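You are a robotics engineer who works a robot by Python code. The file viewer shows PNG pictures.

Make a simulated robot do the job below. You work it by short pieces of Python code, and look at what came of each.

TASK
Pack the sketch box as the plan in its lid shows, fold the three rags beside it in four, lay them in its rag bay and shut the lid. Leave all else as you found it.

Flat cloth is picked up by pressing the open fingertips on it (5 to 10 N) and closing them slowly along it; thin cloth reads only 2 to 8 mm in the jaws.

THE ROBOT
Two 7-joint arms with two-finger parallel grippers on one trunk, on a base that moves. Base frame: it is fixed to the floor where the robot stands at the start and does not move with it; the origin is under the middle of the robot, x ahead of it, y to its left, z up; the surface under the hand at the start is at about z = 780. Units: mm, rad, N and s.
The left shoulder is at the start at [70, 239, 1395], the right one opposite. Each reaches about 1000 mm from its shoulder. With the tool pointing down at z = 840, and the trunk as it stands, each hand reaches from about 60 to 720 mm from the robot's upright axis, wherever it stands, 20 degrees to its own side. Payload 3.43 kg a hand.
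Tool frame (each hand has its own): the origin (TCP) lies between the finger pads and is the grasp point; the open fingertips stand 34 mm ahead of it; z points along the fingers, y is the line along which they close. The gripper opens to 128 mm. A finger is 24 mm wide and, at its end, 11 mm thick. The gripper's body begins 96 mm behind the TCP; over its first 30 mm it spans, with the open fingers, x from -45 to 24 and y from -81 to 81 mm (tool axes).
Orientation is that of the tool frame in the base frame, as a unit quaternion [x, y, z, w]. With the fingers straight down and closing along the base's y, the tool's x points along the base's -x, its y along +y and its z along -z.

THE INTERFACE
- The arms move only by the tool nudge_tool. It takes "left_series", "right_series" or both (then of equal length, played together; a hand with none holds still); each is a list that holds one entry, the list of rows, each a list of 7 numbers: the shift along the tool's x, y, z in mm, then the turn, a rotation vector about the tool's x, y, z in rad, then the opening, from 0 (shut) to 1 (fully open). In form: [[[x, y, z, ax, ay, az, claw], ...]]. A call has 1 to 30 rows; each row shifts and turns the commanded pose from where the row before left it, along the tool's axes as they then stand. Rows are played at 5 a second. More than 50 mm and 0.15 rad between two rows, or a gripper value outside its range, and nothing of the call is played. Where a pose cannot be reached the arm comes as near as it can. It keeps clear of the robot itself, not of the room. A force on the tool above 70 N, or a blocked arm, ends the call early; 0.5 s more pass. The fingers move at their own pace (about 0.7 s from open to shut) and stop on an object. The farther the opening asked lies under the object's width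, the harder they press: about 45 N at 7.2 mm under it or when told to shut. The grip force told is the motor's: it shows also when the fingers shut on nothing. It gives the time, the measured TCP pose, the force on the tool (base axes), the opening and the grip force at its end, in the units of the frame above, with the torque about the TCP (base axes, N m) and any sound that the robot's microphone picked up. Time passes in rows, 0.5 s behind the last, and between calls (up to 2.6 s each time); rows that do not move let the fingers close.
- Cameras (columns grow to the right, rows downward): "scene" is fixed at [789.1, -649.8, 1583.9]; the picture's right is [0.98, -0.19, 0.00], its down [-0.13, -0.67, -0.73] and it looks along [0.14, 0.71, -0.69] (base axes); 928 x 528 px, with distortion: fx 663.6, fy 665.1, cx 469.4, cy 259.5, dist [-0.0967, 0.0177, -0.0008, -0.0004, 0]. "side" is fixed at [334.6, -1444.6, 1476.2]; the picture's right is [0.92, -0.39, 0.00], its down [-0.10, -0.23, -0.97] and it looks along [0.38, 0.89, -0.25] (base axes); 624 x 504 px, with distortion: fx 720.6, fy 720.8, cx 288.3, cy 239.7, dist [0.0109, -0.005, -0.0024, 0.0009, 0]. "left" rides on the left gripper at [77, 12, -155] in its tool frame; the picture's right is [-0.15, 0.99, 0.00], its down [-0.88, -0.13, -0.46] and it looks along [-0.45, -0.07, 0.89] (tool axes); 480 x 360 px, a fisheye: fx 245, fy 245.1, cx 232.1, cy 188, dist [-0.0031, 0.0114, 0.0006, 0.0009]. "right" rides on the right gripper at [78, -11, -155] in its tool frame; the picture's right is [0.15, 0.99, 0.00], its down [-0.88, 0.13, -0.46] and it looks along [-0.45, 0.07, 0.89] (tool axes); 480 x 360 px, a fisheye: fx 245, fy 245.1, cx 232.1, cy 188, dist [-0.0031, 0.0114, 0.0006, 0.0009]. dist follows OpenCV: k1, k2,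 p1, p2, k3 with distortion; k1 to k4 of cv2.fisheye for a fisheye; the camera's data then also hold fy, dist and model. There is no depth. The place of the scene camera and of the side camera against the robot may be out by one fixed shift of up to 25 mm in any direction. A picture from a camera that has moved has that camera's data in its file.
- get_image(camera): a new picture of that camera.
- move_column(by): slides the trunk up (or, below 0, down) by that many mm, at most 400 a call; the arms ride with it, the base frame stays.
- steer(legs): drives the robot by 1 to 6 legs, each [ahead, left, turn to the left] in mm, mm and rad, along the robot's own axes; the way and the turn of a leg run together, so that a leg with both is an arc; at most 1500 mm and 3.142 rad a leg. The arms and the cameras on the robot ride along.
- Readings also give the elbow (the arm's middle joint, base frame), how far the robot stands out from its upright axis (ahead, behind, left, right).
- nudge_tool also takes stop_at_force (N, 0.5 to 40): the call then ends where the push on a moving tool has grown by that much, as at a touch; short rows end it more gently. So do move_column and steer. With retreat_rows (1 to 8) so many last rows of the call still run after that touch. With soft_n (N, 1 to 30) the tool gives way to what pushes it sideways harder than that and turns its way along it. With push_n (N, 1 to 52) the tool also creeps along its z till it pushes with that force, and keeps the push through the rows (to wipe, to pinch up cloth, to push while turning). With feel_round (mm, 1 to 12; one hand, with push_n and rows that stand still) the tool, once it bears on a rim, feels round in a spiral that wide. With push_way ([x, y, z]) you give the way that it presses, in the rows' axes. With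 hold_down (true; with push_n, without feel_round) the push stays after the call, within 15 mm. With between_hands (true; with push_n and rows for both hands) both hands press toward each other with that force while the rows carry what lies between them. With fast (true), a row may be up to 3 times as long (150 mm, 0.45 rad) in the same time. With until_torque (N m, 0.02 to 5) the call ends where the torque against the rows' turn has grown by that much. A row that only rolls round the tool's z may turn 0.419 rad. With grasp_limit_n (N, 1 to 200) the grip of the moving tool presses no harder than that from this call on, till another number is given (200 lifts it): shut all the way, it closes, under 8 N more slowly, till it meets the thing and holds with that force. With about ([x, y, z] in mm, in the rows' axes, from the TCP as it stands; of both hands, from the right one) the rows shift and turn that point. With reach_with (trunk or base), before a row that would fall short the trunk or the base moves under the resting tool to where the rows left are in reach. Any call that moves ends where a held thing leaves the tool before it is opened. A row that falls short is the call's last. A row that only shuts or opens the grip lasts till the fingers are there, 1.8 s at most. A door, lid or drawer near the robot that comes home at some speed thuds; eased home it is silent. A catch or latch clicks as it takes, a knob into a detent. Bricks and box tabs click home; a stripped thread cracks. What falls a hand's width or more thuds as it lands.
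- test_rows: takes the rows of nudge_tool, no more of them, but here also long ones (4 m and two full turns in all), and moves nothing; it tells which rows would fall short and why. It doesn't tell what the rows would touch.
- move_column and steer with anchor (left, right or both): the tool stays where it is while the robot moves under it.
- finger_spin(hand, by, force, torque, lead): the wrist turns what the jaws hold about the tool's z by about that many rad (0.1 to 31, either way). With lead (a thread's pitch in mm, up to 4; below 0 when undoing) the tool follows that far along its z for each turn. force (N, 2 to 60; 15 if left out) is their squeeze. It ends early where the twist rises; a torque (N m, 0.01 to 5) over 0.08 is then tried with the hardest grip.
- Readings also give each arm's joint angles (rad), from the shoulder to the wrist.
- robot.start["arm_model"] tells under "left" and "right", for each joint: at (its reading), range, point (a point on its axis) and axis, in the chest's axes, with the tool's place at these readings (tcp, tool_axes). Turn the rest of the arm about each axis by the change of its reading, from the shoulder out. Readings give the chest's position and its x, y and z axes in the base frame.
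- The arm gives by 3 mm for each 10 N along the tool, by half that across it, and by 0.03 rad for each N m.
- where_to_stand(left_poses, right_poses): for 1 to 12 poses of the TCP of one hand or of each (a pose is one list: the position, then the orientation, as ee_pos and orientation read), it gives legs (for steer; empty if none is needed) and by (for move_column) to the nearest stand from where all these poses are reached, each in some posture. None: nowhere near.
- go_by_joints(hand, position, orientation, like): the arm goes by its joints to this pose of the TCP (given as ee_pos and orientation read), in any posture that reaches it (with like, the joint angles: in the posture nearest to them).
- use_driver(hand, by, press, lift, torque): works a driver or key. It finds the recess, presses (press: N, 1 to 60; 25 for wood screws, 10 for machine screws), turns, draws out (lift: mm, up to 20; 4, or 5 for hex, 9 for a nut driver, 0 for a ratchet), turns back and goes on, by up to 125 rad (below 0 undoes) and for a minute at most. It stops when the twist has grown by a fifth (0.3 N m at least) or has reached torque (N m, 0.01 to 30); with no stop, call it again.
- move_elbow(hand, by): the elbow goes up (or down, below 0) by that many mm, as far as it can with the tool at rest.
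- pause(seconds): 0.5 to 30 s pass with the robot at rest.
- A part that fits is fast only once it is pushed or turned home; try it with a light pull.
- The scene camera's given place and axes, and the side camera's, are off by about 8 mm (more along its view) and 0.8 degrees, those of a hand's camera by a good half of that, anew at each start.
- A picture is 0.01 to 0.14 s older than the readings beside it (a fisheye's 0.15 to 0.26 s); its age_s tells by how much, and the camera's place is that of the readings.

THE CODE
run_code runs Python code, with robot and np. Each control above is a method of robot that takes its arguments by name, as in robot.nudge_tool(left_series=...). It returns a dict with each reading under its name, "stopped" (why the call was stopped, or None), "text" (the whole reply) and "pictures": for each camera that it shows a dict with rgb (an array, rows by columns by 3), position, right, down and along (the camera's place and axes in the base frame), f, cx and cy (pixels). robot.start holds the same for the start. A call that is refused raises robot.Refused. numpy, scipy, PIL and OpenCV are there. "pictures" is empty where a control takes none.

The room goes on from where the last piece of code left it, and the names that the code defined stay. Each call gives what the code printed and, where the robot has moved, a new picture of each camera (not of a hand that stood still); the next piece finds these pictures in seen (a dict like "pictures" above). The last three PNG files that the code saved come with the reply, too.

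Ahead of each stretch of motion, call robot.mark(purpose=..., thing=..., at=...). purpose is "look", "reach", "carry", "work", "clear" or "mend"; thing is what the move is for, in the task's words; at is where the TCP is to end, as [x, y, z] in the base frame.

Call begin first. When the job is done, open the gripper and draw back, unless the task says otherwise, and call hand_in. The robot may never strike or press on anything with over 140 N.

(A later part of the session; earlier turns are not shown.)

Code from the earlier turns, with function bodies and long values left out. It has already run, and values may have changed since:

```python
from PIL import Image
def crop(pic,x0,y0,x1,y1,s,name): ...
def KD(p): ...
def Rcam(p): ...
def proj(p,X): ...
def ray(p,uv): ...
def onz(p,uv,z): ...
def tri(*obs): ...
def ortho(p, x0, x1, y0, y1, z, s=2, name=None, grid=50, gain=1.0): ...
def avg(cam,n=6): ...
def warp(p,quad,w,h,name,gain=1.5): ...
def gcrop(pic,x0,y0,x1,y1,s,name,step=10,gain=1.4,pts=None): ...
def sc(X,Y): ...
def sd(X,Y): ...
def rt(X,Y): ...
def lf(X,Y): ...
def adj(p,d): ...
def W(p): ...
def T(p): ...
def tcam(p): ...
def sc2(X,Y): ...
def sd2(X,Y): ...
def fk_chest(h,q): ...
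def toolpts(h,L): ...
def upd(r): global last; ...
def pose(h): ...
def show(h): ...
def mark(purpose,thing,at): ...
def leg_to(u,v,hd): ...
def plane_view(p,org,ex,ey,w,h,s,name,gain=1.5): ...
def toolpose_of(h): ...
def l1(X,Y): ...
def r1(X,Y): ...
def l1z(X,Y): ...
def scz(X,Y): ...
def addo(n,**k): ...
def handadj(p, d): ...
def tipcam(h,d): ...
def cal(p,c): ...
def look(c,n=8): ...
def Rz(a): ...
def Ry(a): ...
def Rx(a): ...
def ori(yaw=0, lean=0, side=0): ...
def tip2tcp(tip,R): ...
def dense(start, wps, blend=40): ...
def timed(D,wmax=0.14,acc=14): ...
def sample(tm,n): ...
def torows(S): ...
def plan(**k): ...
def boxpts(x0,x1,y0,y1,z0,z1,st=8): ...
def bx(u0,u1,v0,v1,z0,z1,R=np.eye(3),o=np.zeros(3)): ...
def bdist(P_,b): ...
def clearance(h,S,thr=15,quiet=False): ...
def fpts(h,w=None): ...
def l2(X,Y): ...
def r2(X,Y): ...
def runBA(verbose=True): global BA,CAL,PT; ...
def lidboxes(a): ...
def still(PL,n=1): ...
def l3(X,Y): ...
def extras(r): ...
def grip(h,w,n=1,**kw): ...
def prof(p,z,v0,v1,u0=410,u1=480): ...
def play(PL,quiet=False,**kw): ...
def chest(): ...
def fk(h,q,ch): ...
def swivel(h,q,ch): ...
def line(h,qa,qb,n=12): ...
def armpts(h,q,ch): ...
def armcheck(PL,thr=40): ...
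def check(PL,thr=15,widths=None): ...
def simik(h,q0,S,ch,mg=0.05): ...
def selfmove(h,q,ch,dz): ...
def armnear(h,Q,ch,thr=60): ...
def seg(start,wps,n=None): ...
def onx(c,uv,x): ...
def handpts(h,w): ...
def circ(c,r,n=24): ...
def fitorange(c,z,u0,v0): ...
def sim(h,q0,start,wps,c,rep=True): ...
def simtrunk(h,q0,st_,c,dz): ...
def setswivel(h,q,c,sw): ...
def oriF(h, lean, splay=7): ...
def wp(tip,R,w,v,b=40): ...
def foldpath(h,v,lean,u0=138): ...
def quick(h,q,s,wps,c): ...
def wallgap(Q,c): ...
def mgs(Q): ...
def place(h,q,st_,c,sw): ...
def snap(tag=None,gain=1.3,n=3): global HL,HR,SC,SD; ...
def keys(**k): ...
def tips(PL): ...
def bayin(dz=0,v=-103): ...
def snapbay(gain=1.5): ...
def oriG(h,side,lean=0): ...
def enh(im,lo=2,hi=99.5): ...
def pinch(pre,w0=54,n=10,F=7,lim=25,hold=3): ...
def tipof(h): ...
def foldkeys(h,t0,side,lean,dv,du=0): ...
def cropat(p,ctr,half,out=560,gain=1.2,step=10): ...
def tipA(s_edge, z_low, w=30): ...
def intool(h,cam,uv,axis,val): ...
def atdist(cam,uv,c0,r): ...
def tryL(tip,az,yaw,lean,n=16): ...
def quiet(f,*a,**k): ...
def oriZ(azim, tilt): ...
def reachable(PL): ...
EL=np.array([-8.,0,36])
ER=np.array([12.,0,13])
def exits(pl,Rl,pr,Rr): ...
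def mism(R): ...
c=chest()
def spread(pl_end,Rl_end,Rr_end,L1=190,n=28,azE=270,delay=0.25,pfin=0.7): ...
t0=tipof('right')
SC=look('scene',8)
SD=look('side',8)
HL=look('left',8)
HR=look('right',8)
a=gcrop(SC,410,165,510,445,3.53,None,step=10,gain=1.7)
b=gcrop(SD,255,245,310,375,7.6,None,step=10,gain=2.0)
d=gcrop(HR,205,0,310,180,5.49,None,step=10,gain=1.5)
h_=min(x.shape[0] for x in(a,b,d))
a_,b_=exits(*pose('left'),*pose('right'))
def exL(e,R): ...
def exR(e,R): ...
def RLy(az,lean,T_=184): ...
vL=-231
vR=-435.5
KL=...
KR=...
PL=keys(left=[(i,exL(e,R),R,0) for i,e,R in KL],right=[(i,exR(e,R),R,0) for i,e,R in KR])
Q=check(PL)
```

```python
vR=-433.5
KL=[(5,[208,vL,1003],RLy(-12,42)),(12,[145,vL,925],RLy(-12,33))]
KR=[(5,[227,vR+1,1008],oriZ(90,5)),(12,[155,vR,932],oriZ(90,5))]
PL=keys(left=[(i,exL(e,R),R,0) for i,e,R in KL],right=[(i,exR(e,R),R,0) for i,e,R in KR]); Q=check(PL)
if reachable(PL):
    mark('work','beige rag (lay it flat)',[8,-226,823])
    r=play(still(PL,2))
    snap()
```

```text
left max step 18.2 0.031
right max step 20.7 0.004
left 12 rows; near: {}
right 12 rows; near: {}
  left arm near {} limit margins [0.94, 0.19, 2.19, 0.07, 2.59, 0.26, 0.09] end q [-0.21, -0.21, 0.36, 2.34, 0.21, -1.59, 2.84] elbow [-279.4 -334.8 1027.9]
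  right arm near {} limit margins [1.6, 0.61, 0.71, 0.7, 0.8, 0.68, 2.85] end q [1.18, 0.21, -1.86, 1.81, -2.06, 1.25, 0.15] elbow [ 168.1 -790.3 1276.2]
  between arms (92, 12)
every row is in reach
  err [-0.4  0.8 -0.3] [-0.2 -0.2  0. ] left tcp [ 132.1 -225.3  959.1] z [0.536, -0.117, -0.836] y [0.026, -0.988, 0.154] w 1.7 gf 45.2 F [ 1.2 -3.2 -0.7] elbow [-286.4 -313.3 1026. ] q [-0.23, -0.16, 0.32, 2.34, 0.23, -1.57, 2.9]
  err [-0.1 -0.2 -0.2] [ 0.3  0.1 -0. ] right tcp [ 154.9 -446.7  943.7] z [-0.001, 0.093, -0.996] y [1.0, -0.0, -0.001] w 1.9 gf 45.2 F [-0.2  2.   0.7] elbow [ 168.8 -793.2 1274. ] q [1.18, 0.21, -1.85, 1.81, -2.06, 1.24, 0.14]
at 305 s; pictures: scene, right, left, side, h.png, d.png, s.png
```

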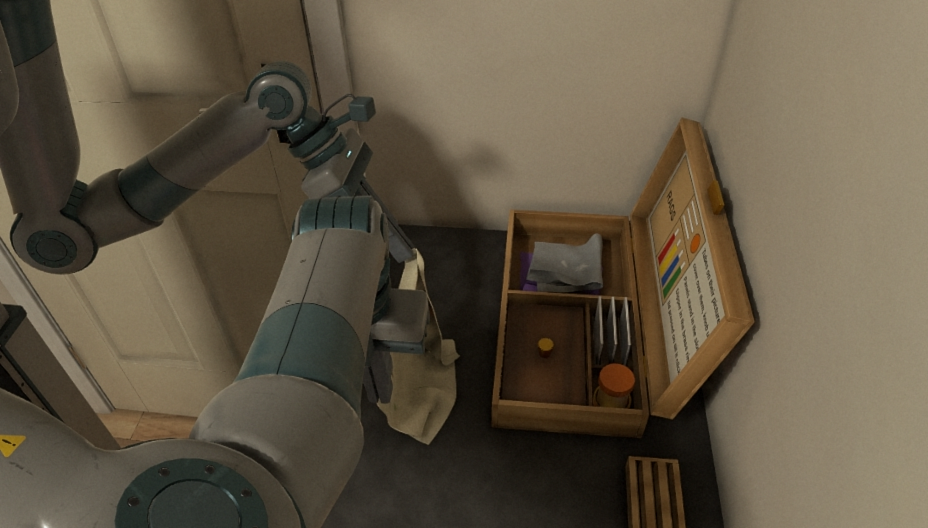

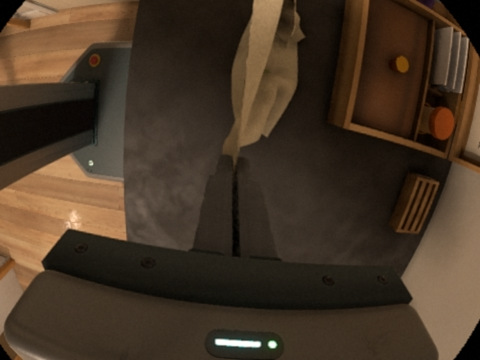

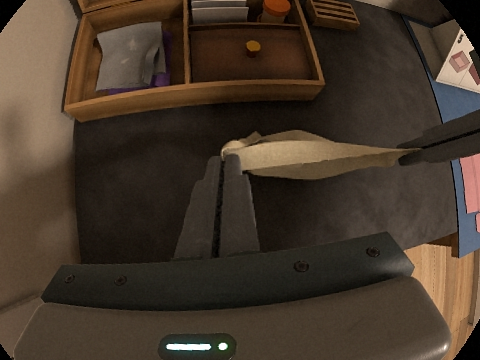

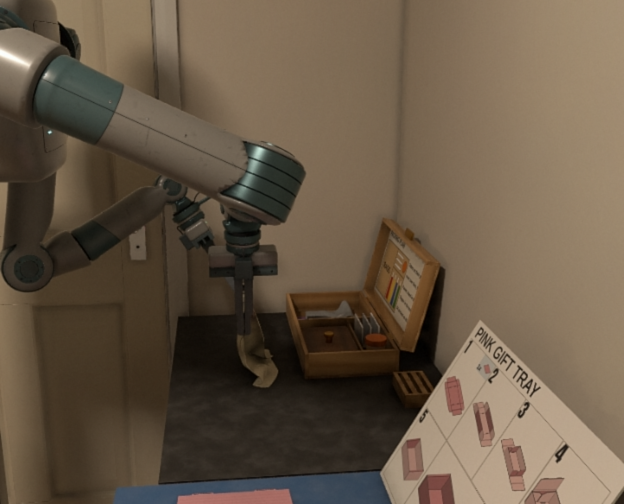

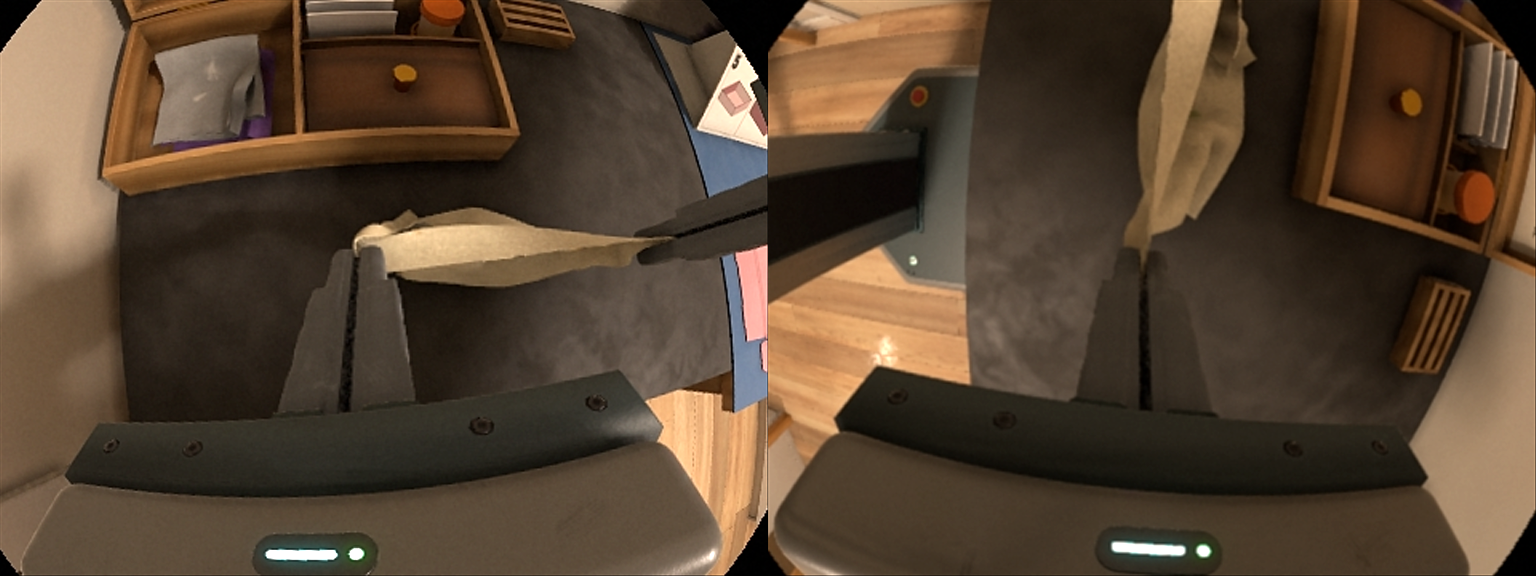

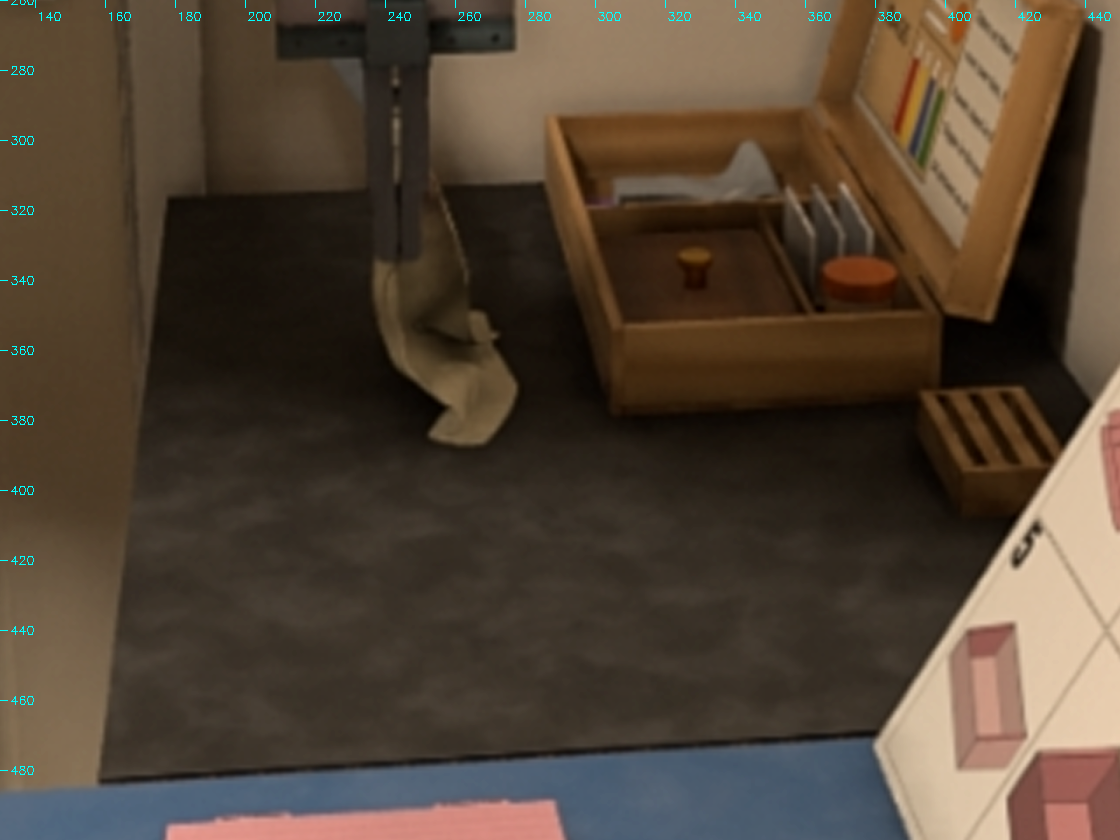

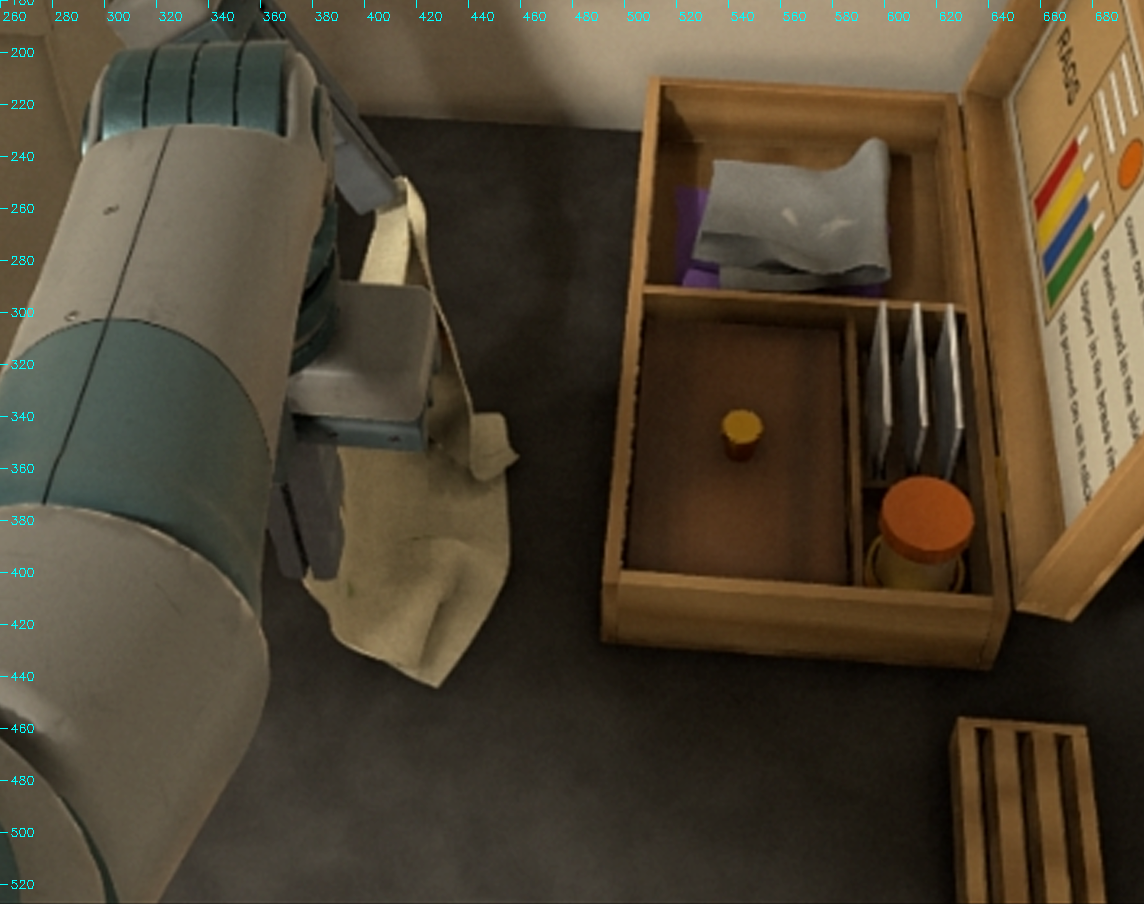

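```python
SC=look('scene',12); SD=look('side',12); HR=look('right',12)
a=gcrop(SC,370,320,470,455,7,None,step=10,gain=1.9); b=gcrop(SD,225,320,290,395,12.6,None,step=10,gain=2.3); d=gcrop(HR,225,0,315,160,5.9,None,step=10,gain=1.8)
h_=min(x.shape[0] for x in(a,b,d)); Image.fromarray(np.hstack([a[:h_],b[:h_],d[:h_]])).save('s.png')
print(tri((SC,(428,444)),(SD,(268,387)),(HR,(267,137))))
print(onz(SD,(252.5,384),781),onz(SC,(459,355.5),795),onz(SD,(277.5,370),783),onz(SC,(455,398),783))
```

```text
(array([ 202. , -431.4,  782.6]), [array([0.2, 0.5]), array([-0.4, -0.2]), array([ 0.4, -0.1])])
[[ 172.3 -411.8  781. ]] [[ 226.8 -290.7  795. ]] [[ 228.8 -355.1  783. ]] [[ 228.5 -355.7  783. ]]
at 305 s; pictures: none, as the robot has not moved
```

View s.png

```text
The path s.png is not an absolute path, it should start with `/`. Maybe you meant /s.png?
```

```python
import os; print(os.getcwd())
Image.fromarray(np.hstack([a[:h_],b[:h_],d[:h_]])).save('z.png')
```

```text
/workdir/runs/start0
at 305 s; pictures: none, as the robot has not moved
```

View /workdir/runs/start0/z.png

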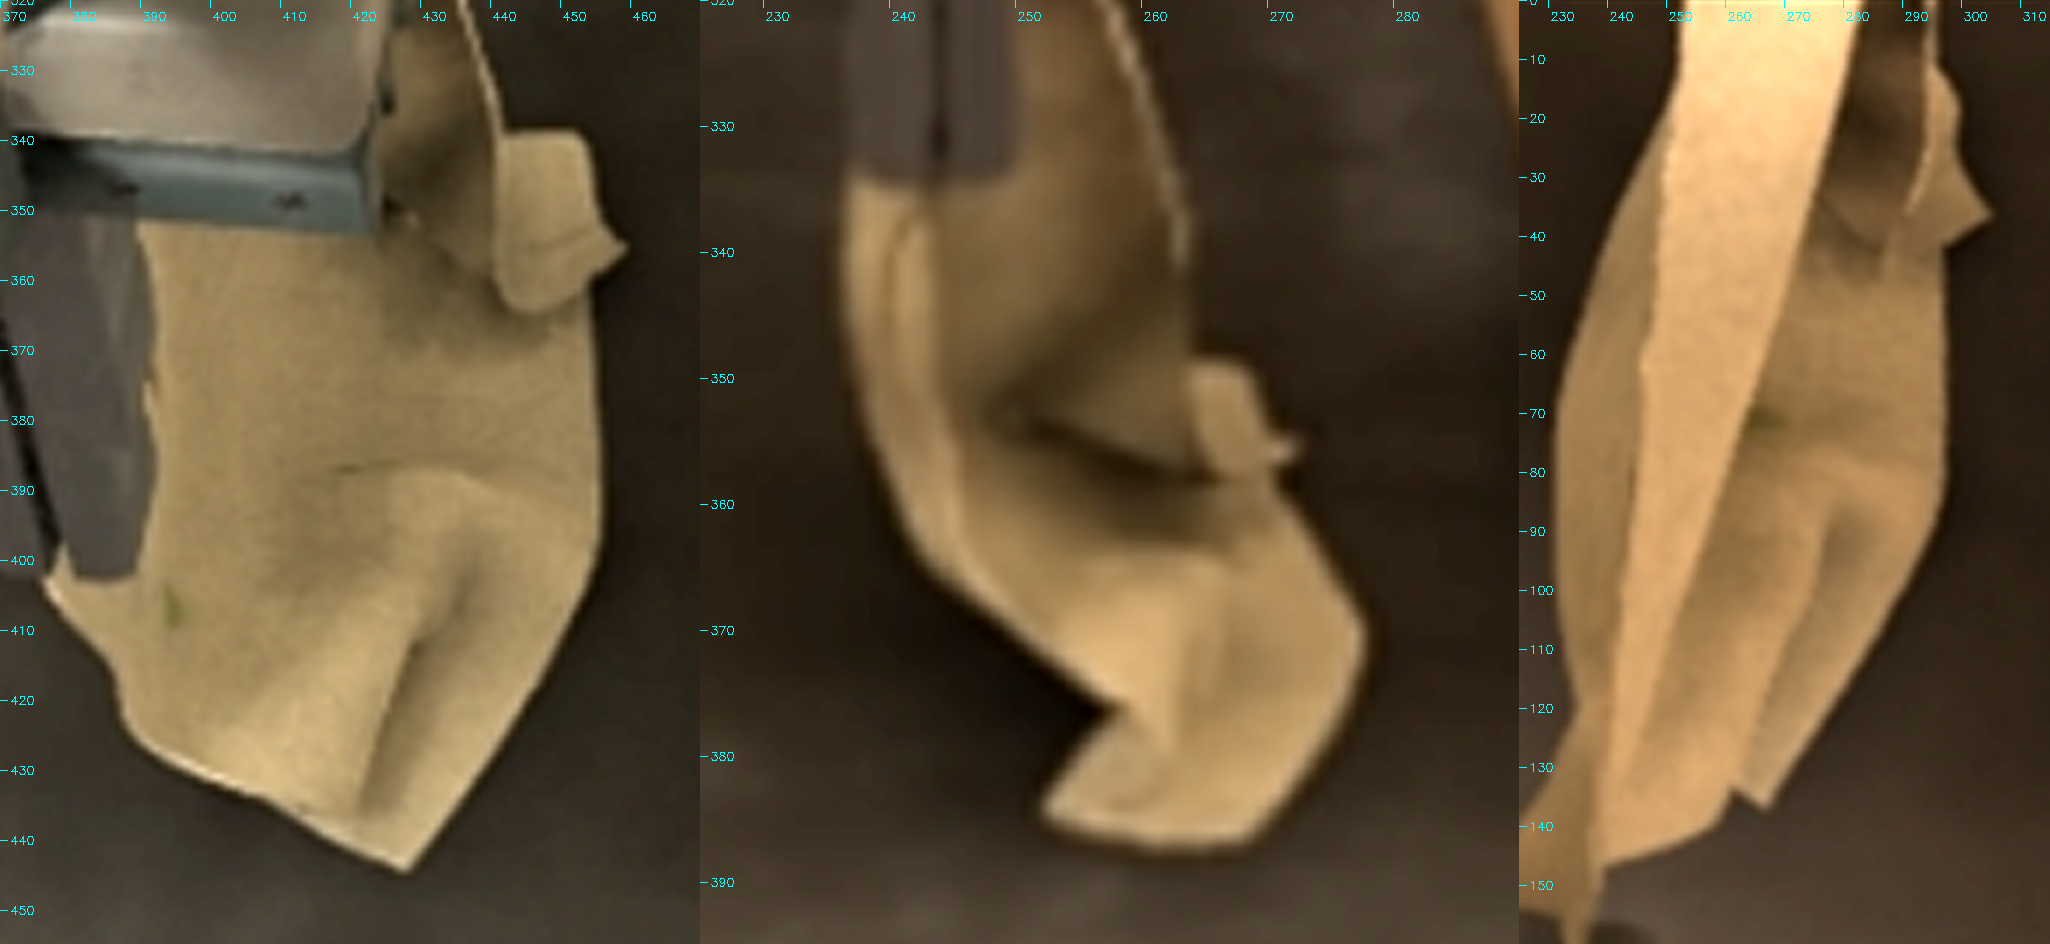

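```python
vR=-432.5
KL=[(6,[72,vL,862],RLy(-12,24)),(13,[8,vL,792],RLy(-12,18))]
KR=[(6,[66,vR,874],oriZ(90,5)),(13,[-2,vR+1.5,812],oriZ(90,5))]
PL=keys(left=[(i,exL(e,R),R,0) for i,e,R in KL],right=[(i,exR(e,R),R,0) for i,e,R in KR]); Q=check(PL)
if reachable(PL):
    r=play(still(PL,2))
    snap()
```

```text
left max step 19.9 0.036
right max step 23.5 0.001
left 13 rows; near: {('fing', 'table'): (11.8, 13.0)}
right 13 rows; near: {('fing', 'table'): (9.0, 13.0)}
  left arm near {} limit margins [0.67, 0.2, 2.25, 0.18, 2.63, 0.44, 0.1] end q [-0.48, -0.2, 0.3, 2.17, 0.14, -1.39, 2.85] elbow [-388.9 -329.5 1057.1]
  right arm near {} limit margins [1.79, 0.55, 0.53, 0.62, 0.42, 0.74, 2.58] end q [0.89, 0.15, -2.03, 1.85, -2.44, 1.25, 0.42] elbow [  99.9 -767.3 1165.5]
  between arms (71, 12)
every row is in reach
  err [0.  0.7 0.3] [-0.   0.2 -0.2] left tcp [   4.8 -227.3  828.9] z [0.299, -0.065, -0.952] y [0.054, -0.995, 0.085] w 1.7 gf 45.1 F [ 1.5 -3.3  0.1] elbow [-392.3 -309.1 1056. ] q [-0.49, -0.14, 0.25, 2.17, 0.14, -1.39, 2.91]
  err [ 0.5  0.  -0.7] [-0.3 -0.  -0.1] right tcp [  -1.5 -444.1  823.2] z [0.001, 0.082, -0.997] y [1.0, -0.002, 0.001] w 1.9 gf 45.1 F [0.6 2.5 0. ] elbow [ 102.4 -767.5 1164. ] q [0.89, 0.15, -2.03, 1.84, -2.44, 1.25, 0.41]
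at 308 s; pictures: scene, right, left, side, h.png, d.png, s.png
```

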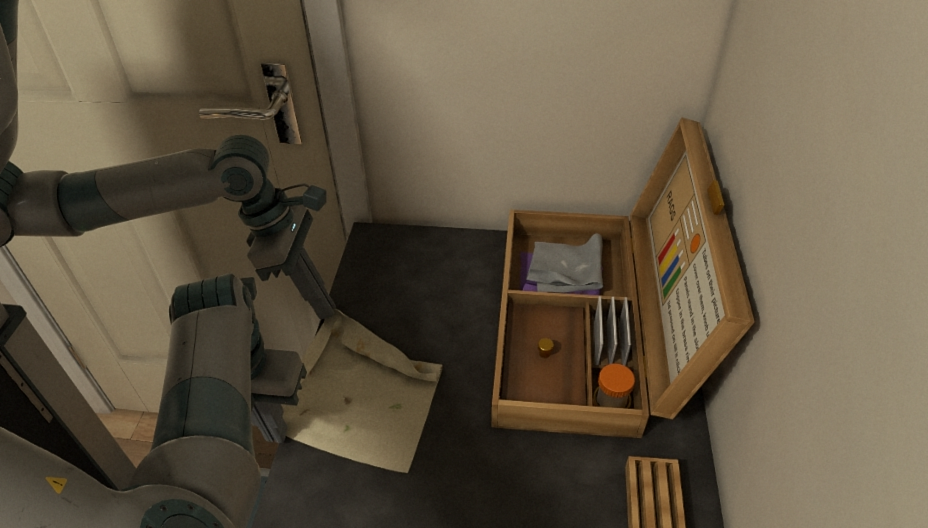

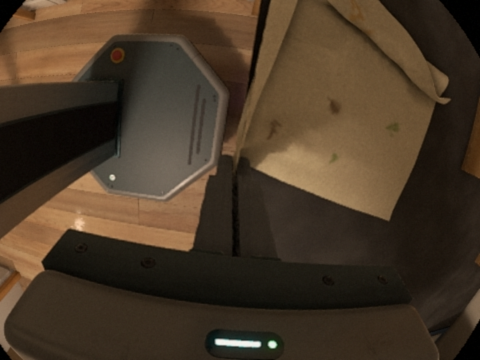

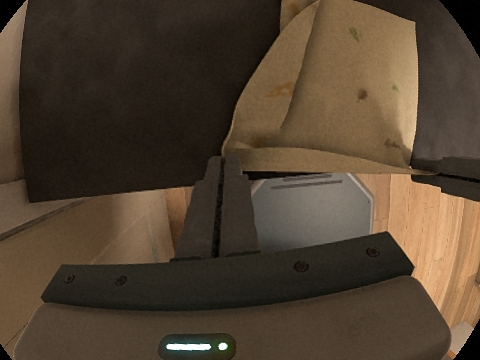

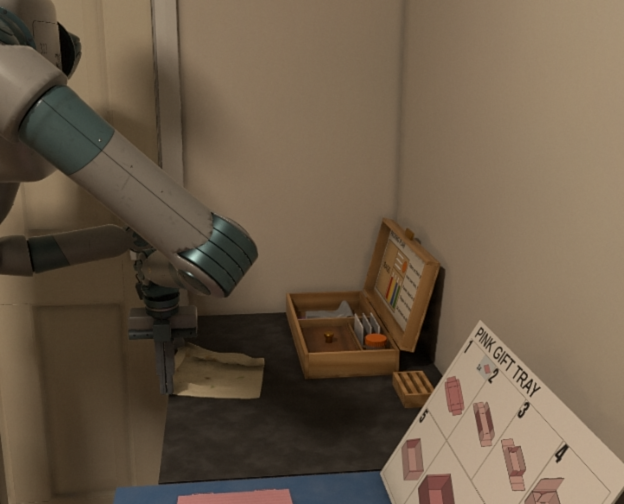

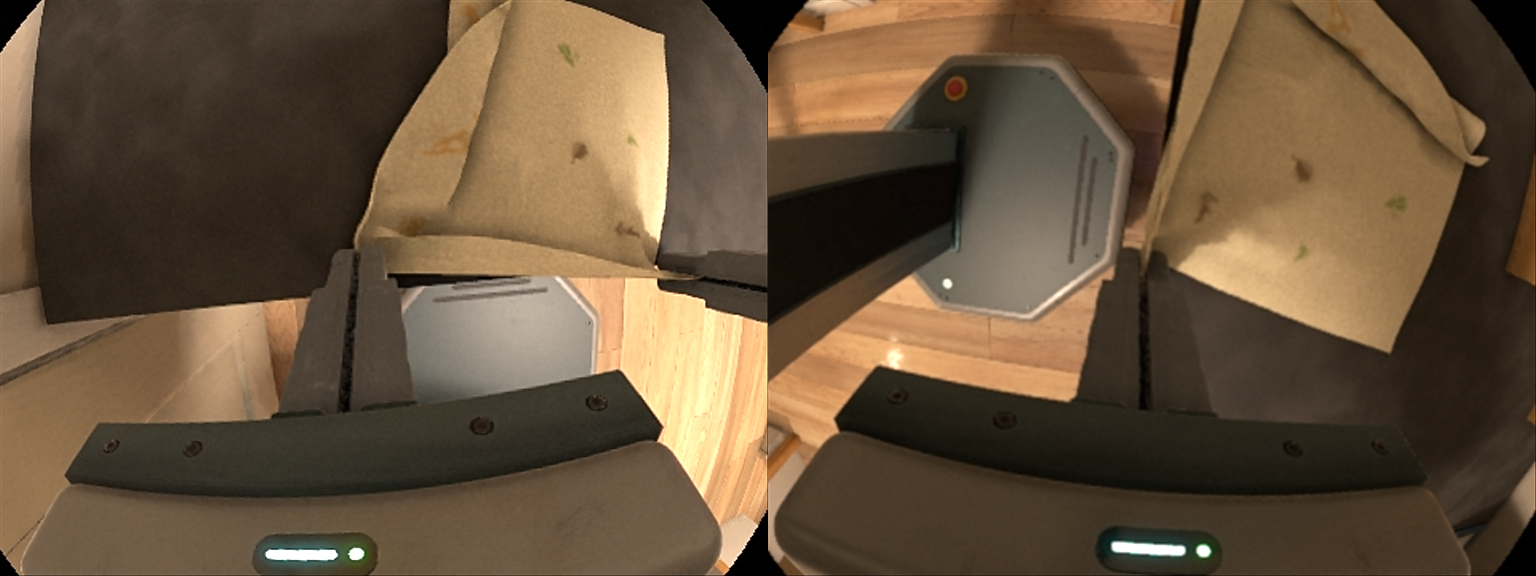

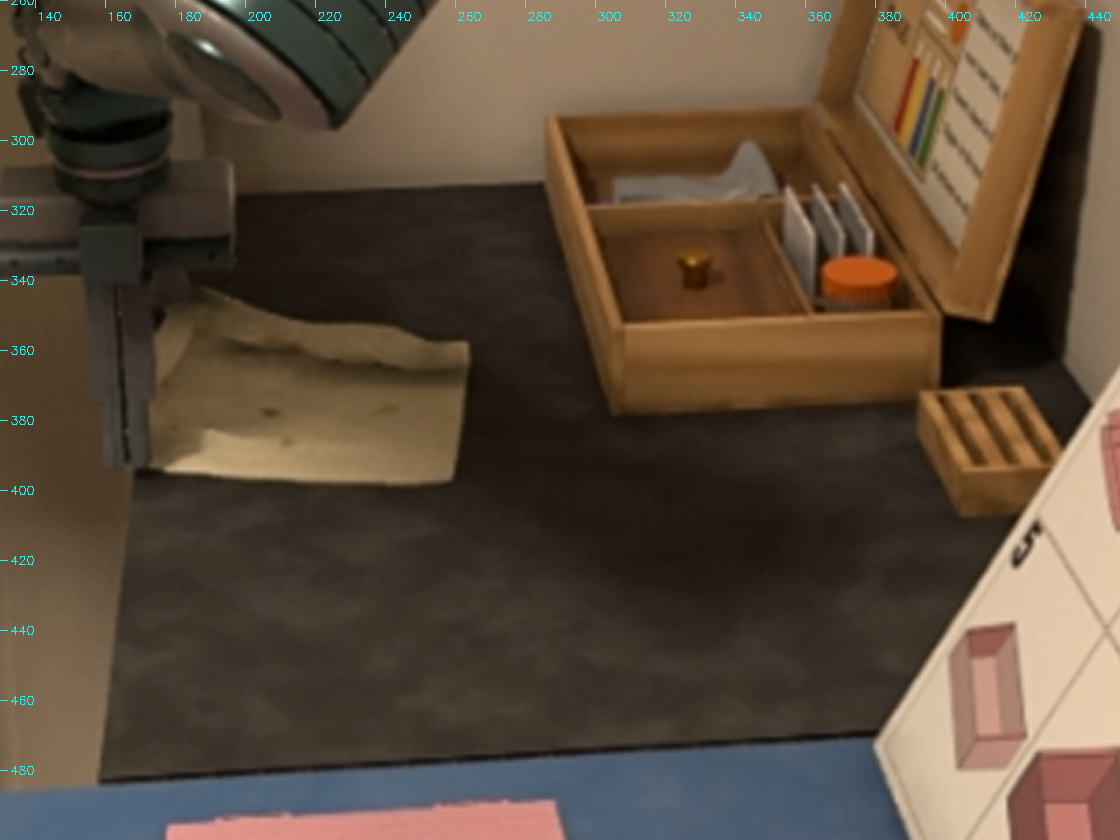

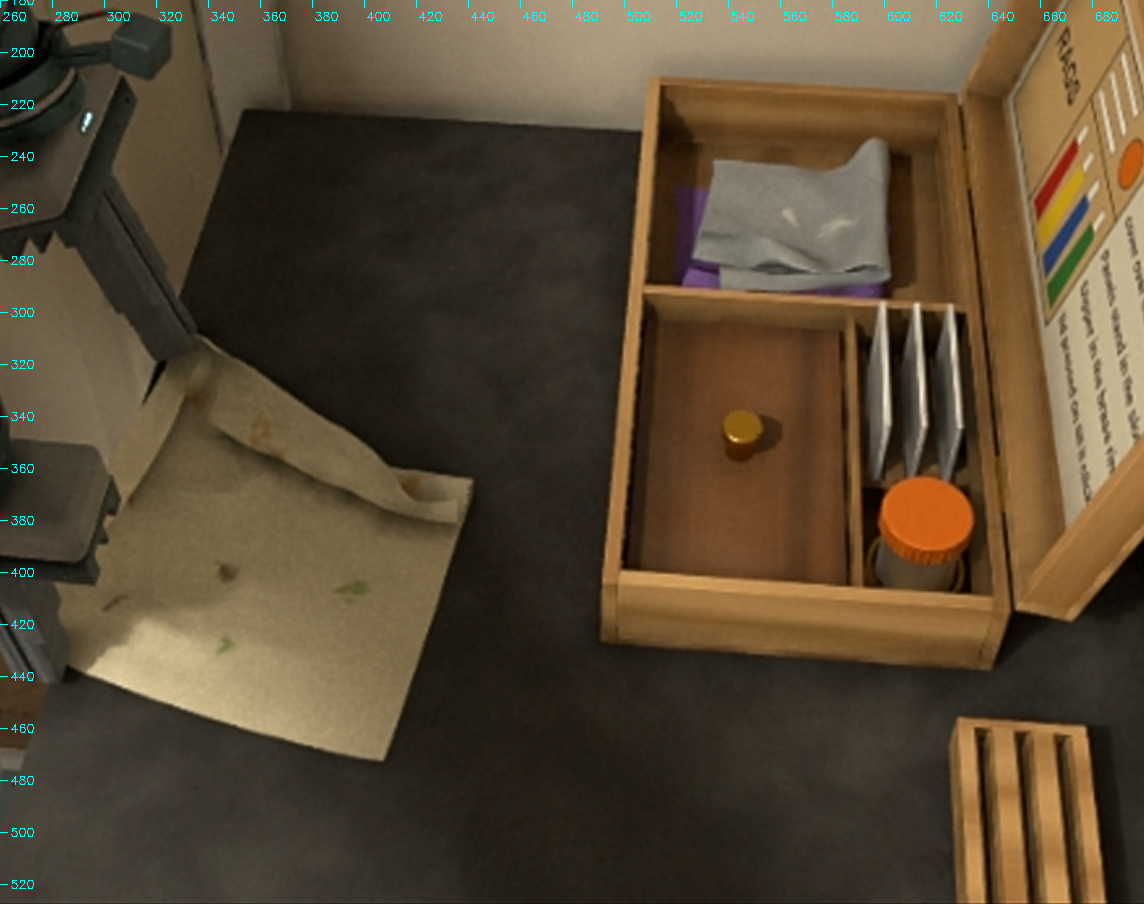

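```python
SC=look('scene',16); SD=look('side',16); HR=look('right',12); HL=look('left',12)
gcrop(SC,310,295,455,395,9,'a.png',step=10,gain=1.8)
b=gcrop(SD,170,335,275,385,10,None,step=10,gain=2.2); d=gcrop(HR,320,0,460,120,4.17,None,step=10,gain=1.6)
Image.fromarray(np.hstack([b[:500],d[:500]])).save('b.png')
ortho(SC,-40,260,-500,-180,783,3,'o.png',50,1.6)
```

```text
at 308 s; pictures: a.png, b.png, o.png
```

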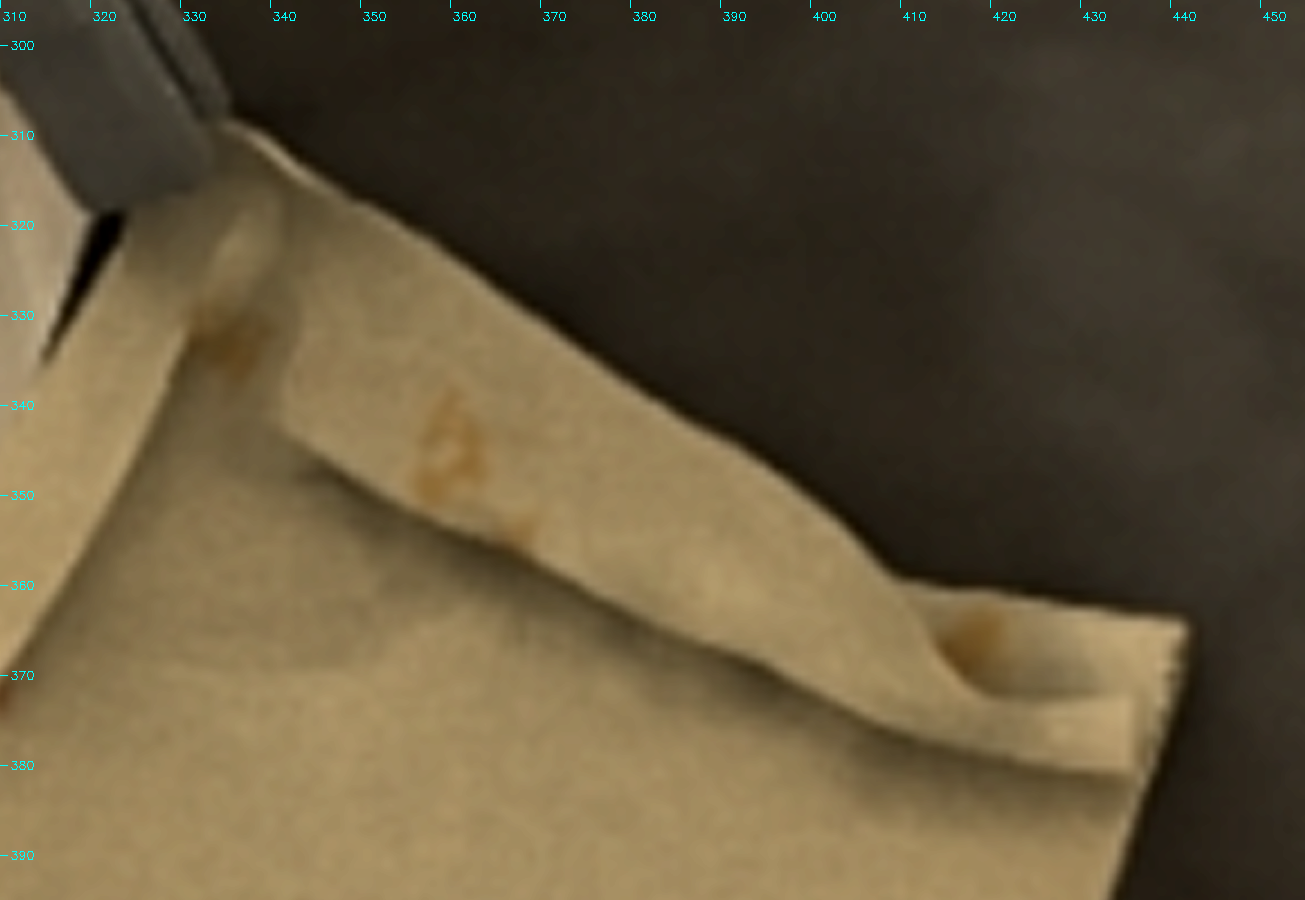

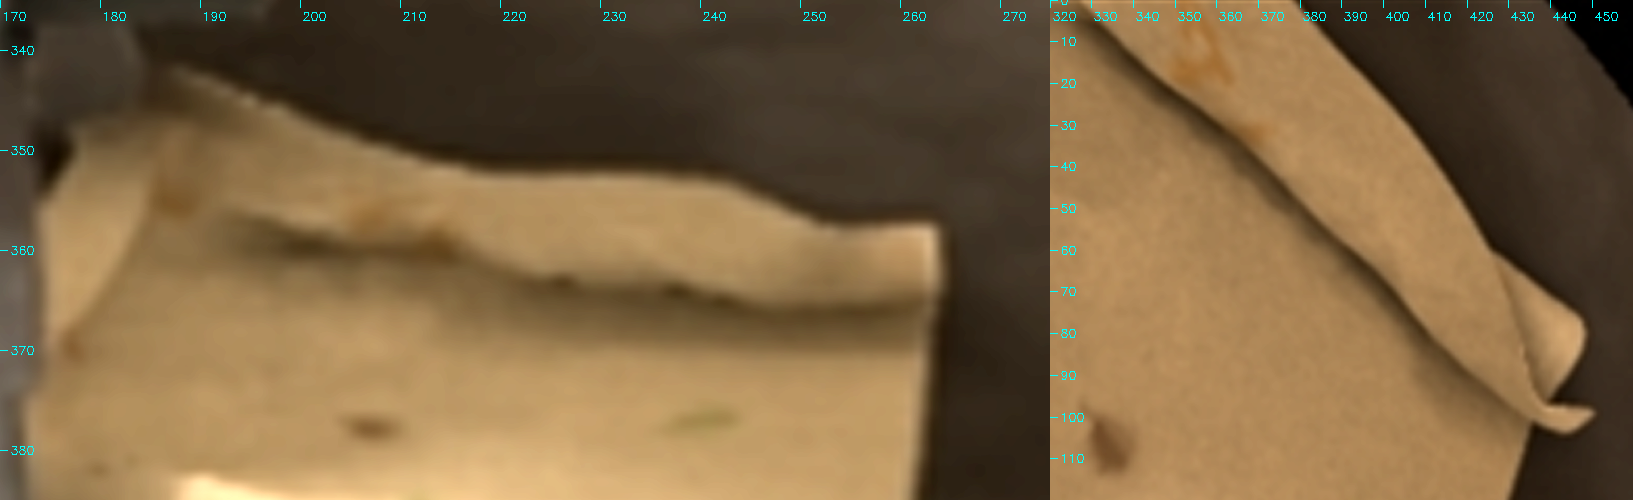

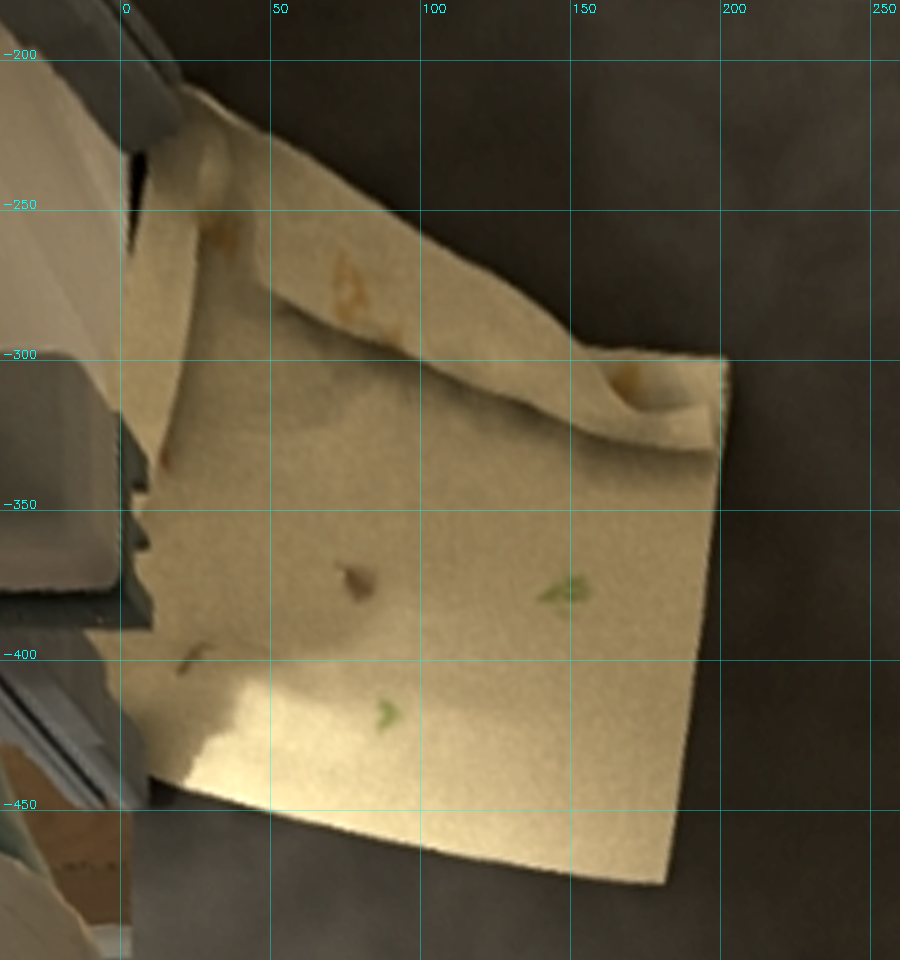

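```python
tl,tr=tipof('left'),tipof('right'); Rl=pose('left')[1]; Rr=pose('right')[1]; print(tl,tr)
PL=keys(left=[(3,tl+[-3,5,2],Rl,16),(6,tl+[-8,16,24],Rl,24),(11,[45,-225,870],RLy(-10,16,180),36)],
        right=[(3,tr+[-6,0,2],Rr,16),(6,tr+[-20,-3,24],Rr,26),(11,[10,-480,865],oriZ(90,12),50)]); Q=check(PL)
if reachable(PL):
    mark('clear','beige rag (laid flat)',[36,-223,903])
    r=play(still(PL,2))
    snap()
    a=ortho(SC,-60,260,-500,-180,783,2.4,None,50,1.6); b=ortho(HL,-60,260,-500,-180,783,2.4,None,50,1.5); Image.fromarray(np.hstack([a,b])).save('o.png')
```

```text
[  15.  -229.6  796.5] [  -1.5 -441.3  789.3]
left max step 17.6 0.023
right max step 19.7 0.038
left 11 rows; near: {('fing', 'table'): (12.1, 1.0)}
right 11 rows; near: {('fing', 'table'): (8.3, 0.0)}
  left arm near {} limit margins [0.65, 0.26, 2.28, 0.18, 2.68, 0.32, 0.07] end q [-0.37, -0.09, 0.22, 2.33, 0.1, -1.69, 2.93] elbow [-349.1 -287.8 1036.4]
  right arm near {} limit margins [1.98, 0.55, 0.53, 0.39, 0.4, 0.69, 2.53] end q [0.99, 0.34, -1.99, 2.12, -2.46, 1.22, 0.43] elbow [ 114.4 -847.2 1208.2]
  between arms (71, 0)
every row is in reach
  err [-0.7  0.1  0.7] [ 0.5 -0.   0.6] left tcp [  35.  -223.3  903.4] z [0.272, -0.036, -0.962] y [0.004, -0.999, 0.039] w 37.0 gf 0.1 F [ 0.8 -0.5 -1.1] elbow [-341.1 -312.3 1037. ] q [-0.36, -0.15, 0.26, 2.34, 0.07, -1.69, 2.87]
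  err [-0.1 -0.5  0. ] [ 0.1  0.1 -0.2] right tcp [   9.9 -487.6  898.3] z [-0.001, 0.209, -0.978] y [1.0, -0.003, -0.002] w 50.0 gf 0.0 F [-0.7 -0.1 -0.3] elbow [ 118.4 -847.3 1207. ] q [0.99, 0.34, -1.99, 2.12, -2.46, 1.22, 0.44]
at 311 s; pictures: scene, right, left, side, d.png, s.png, o.png
```

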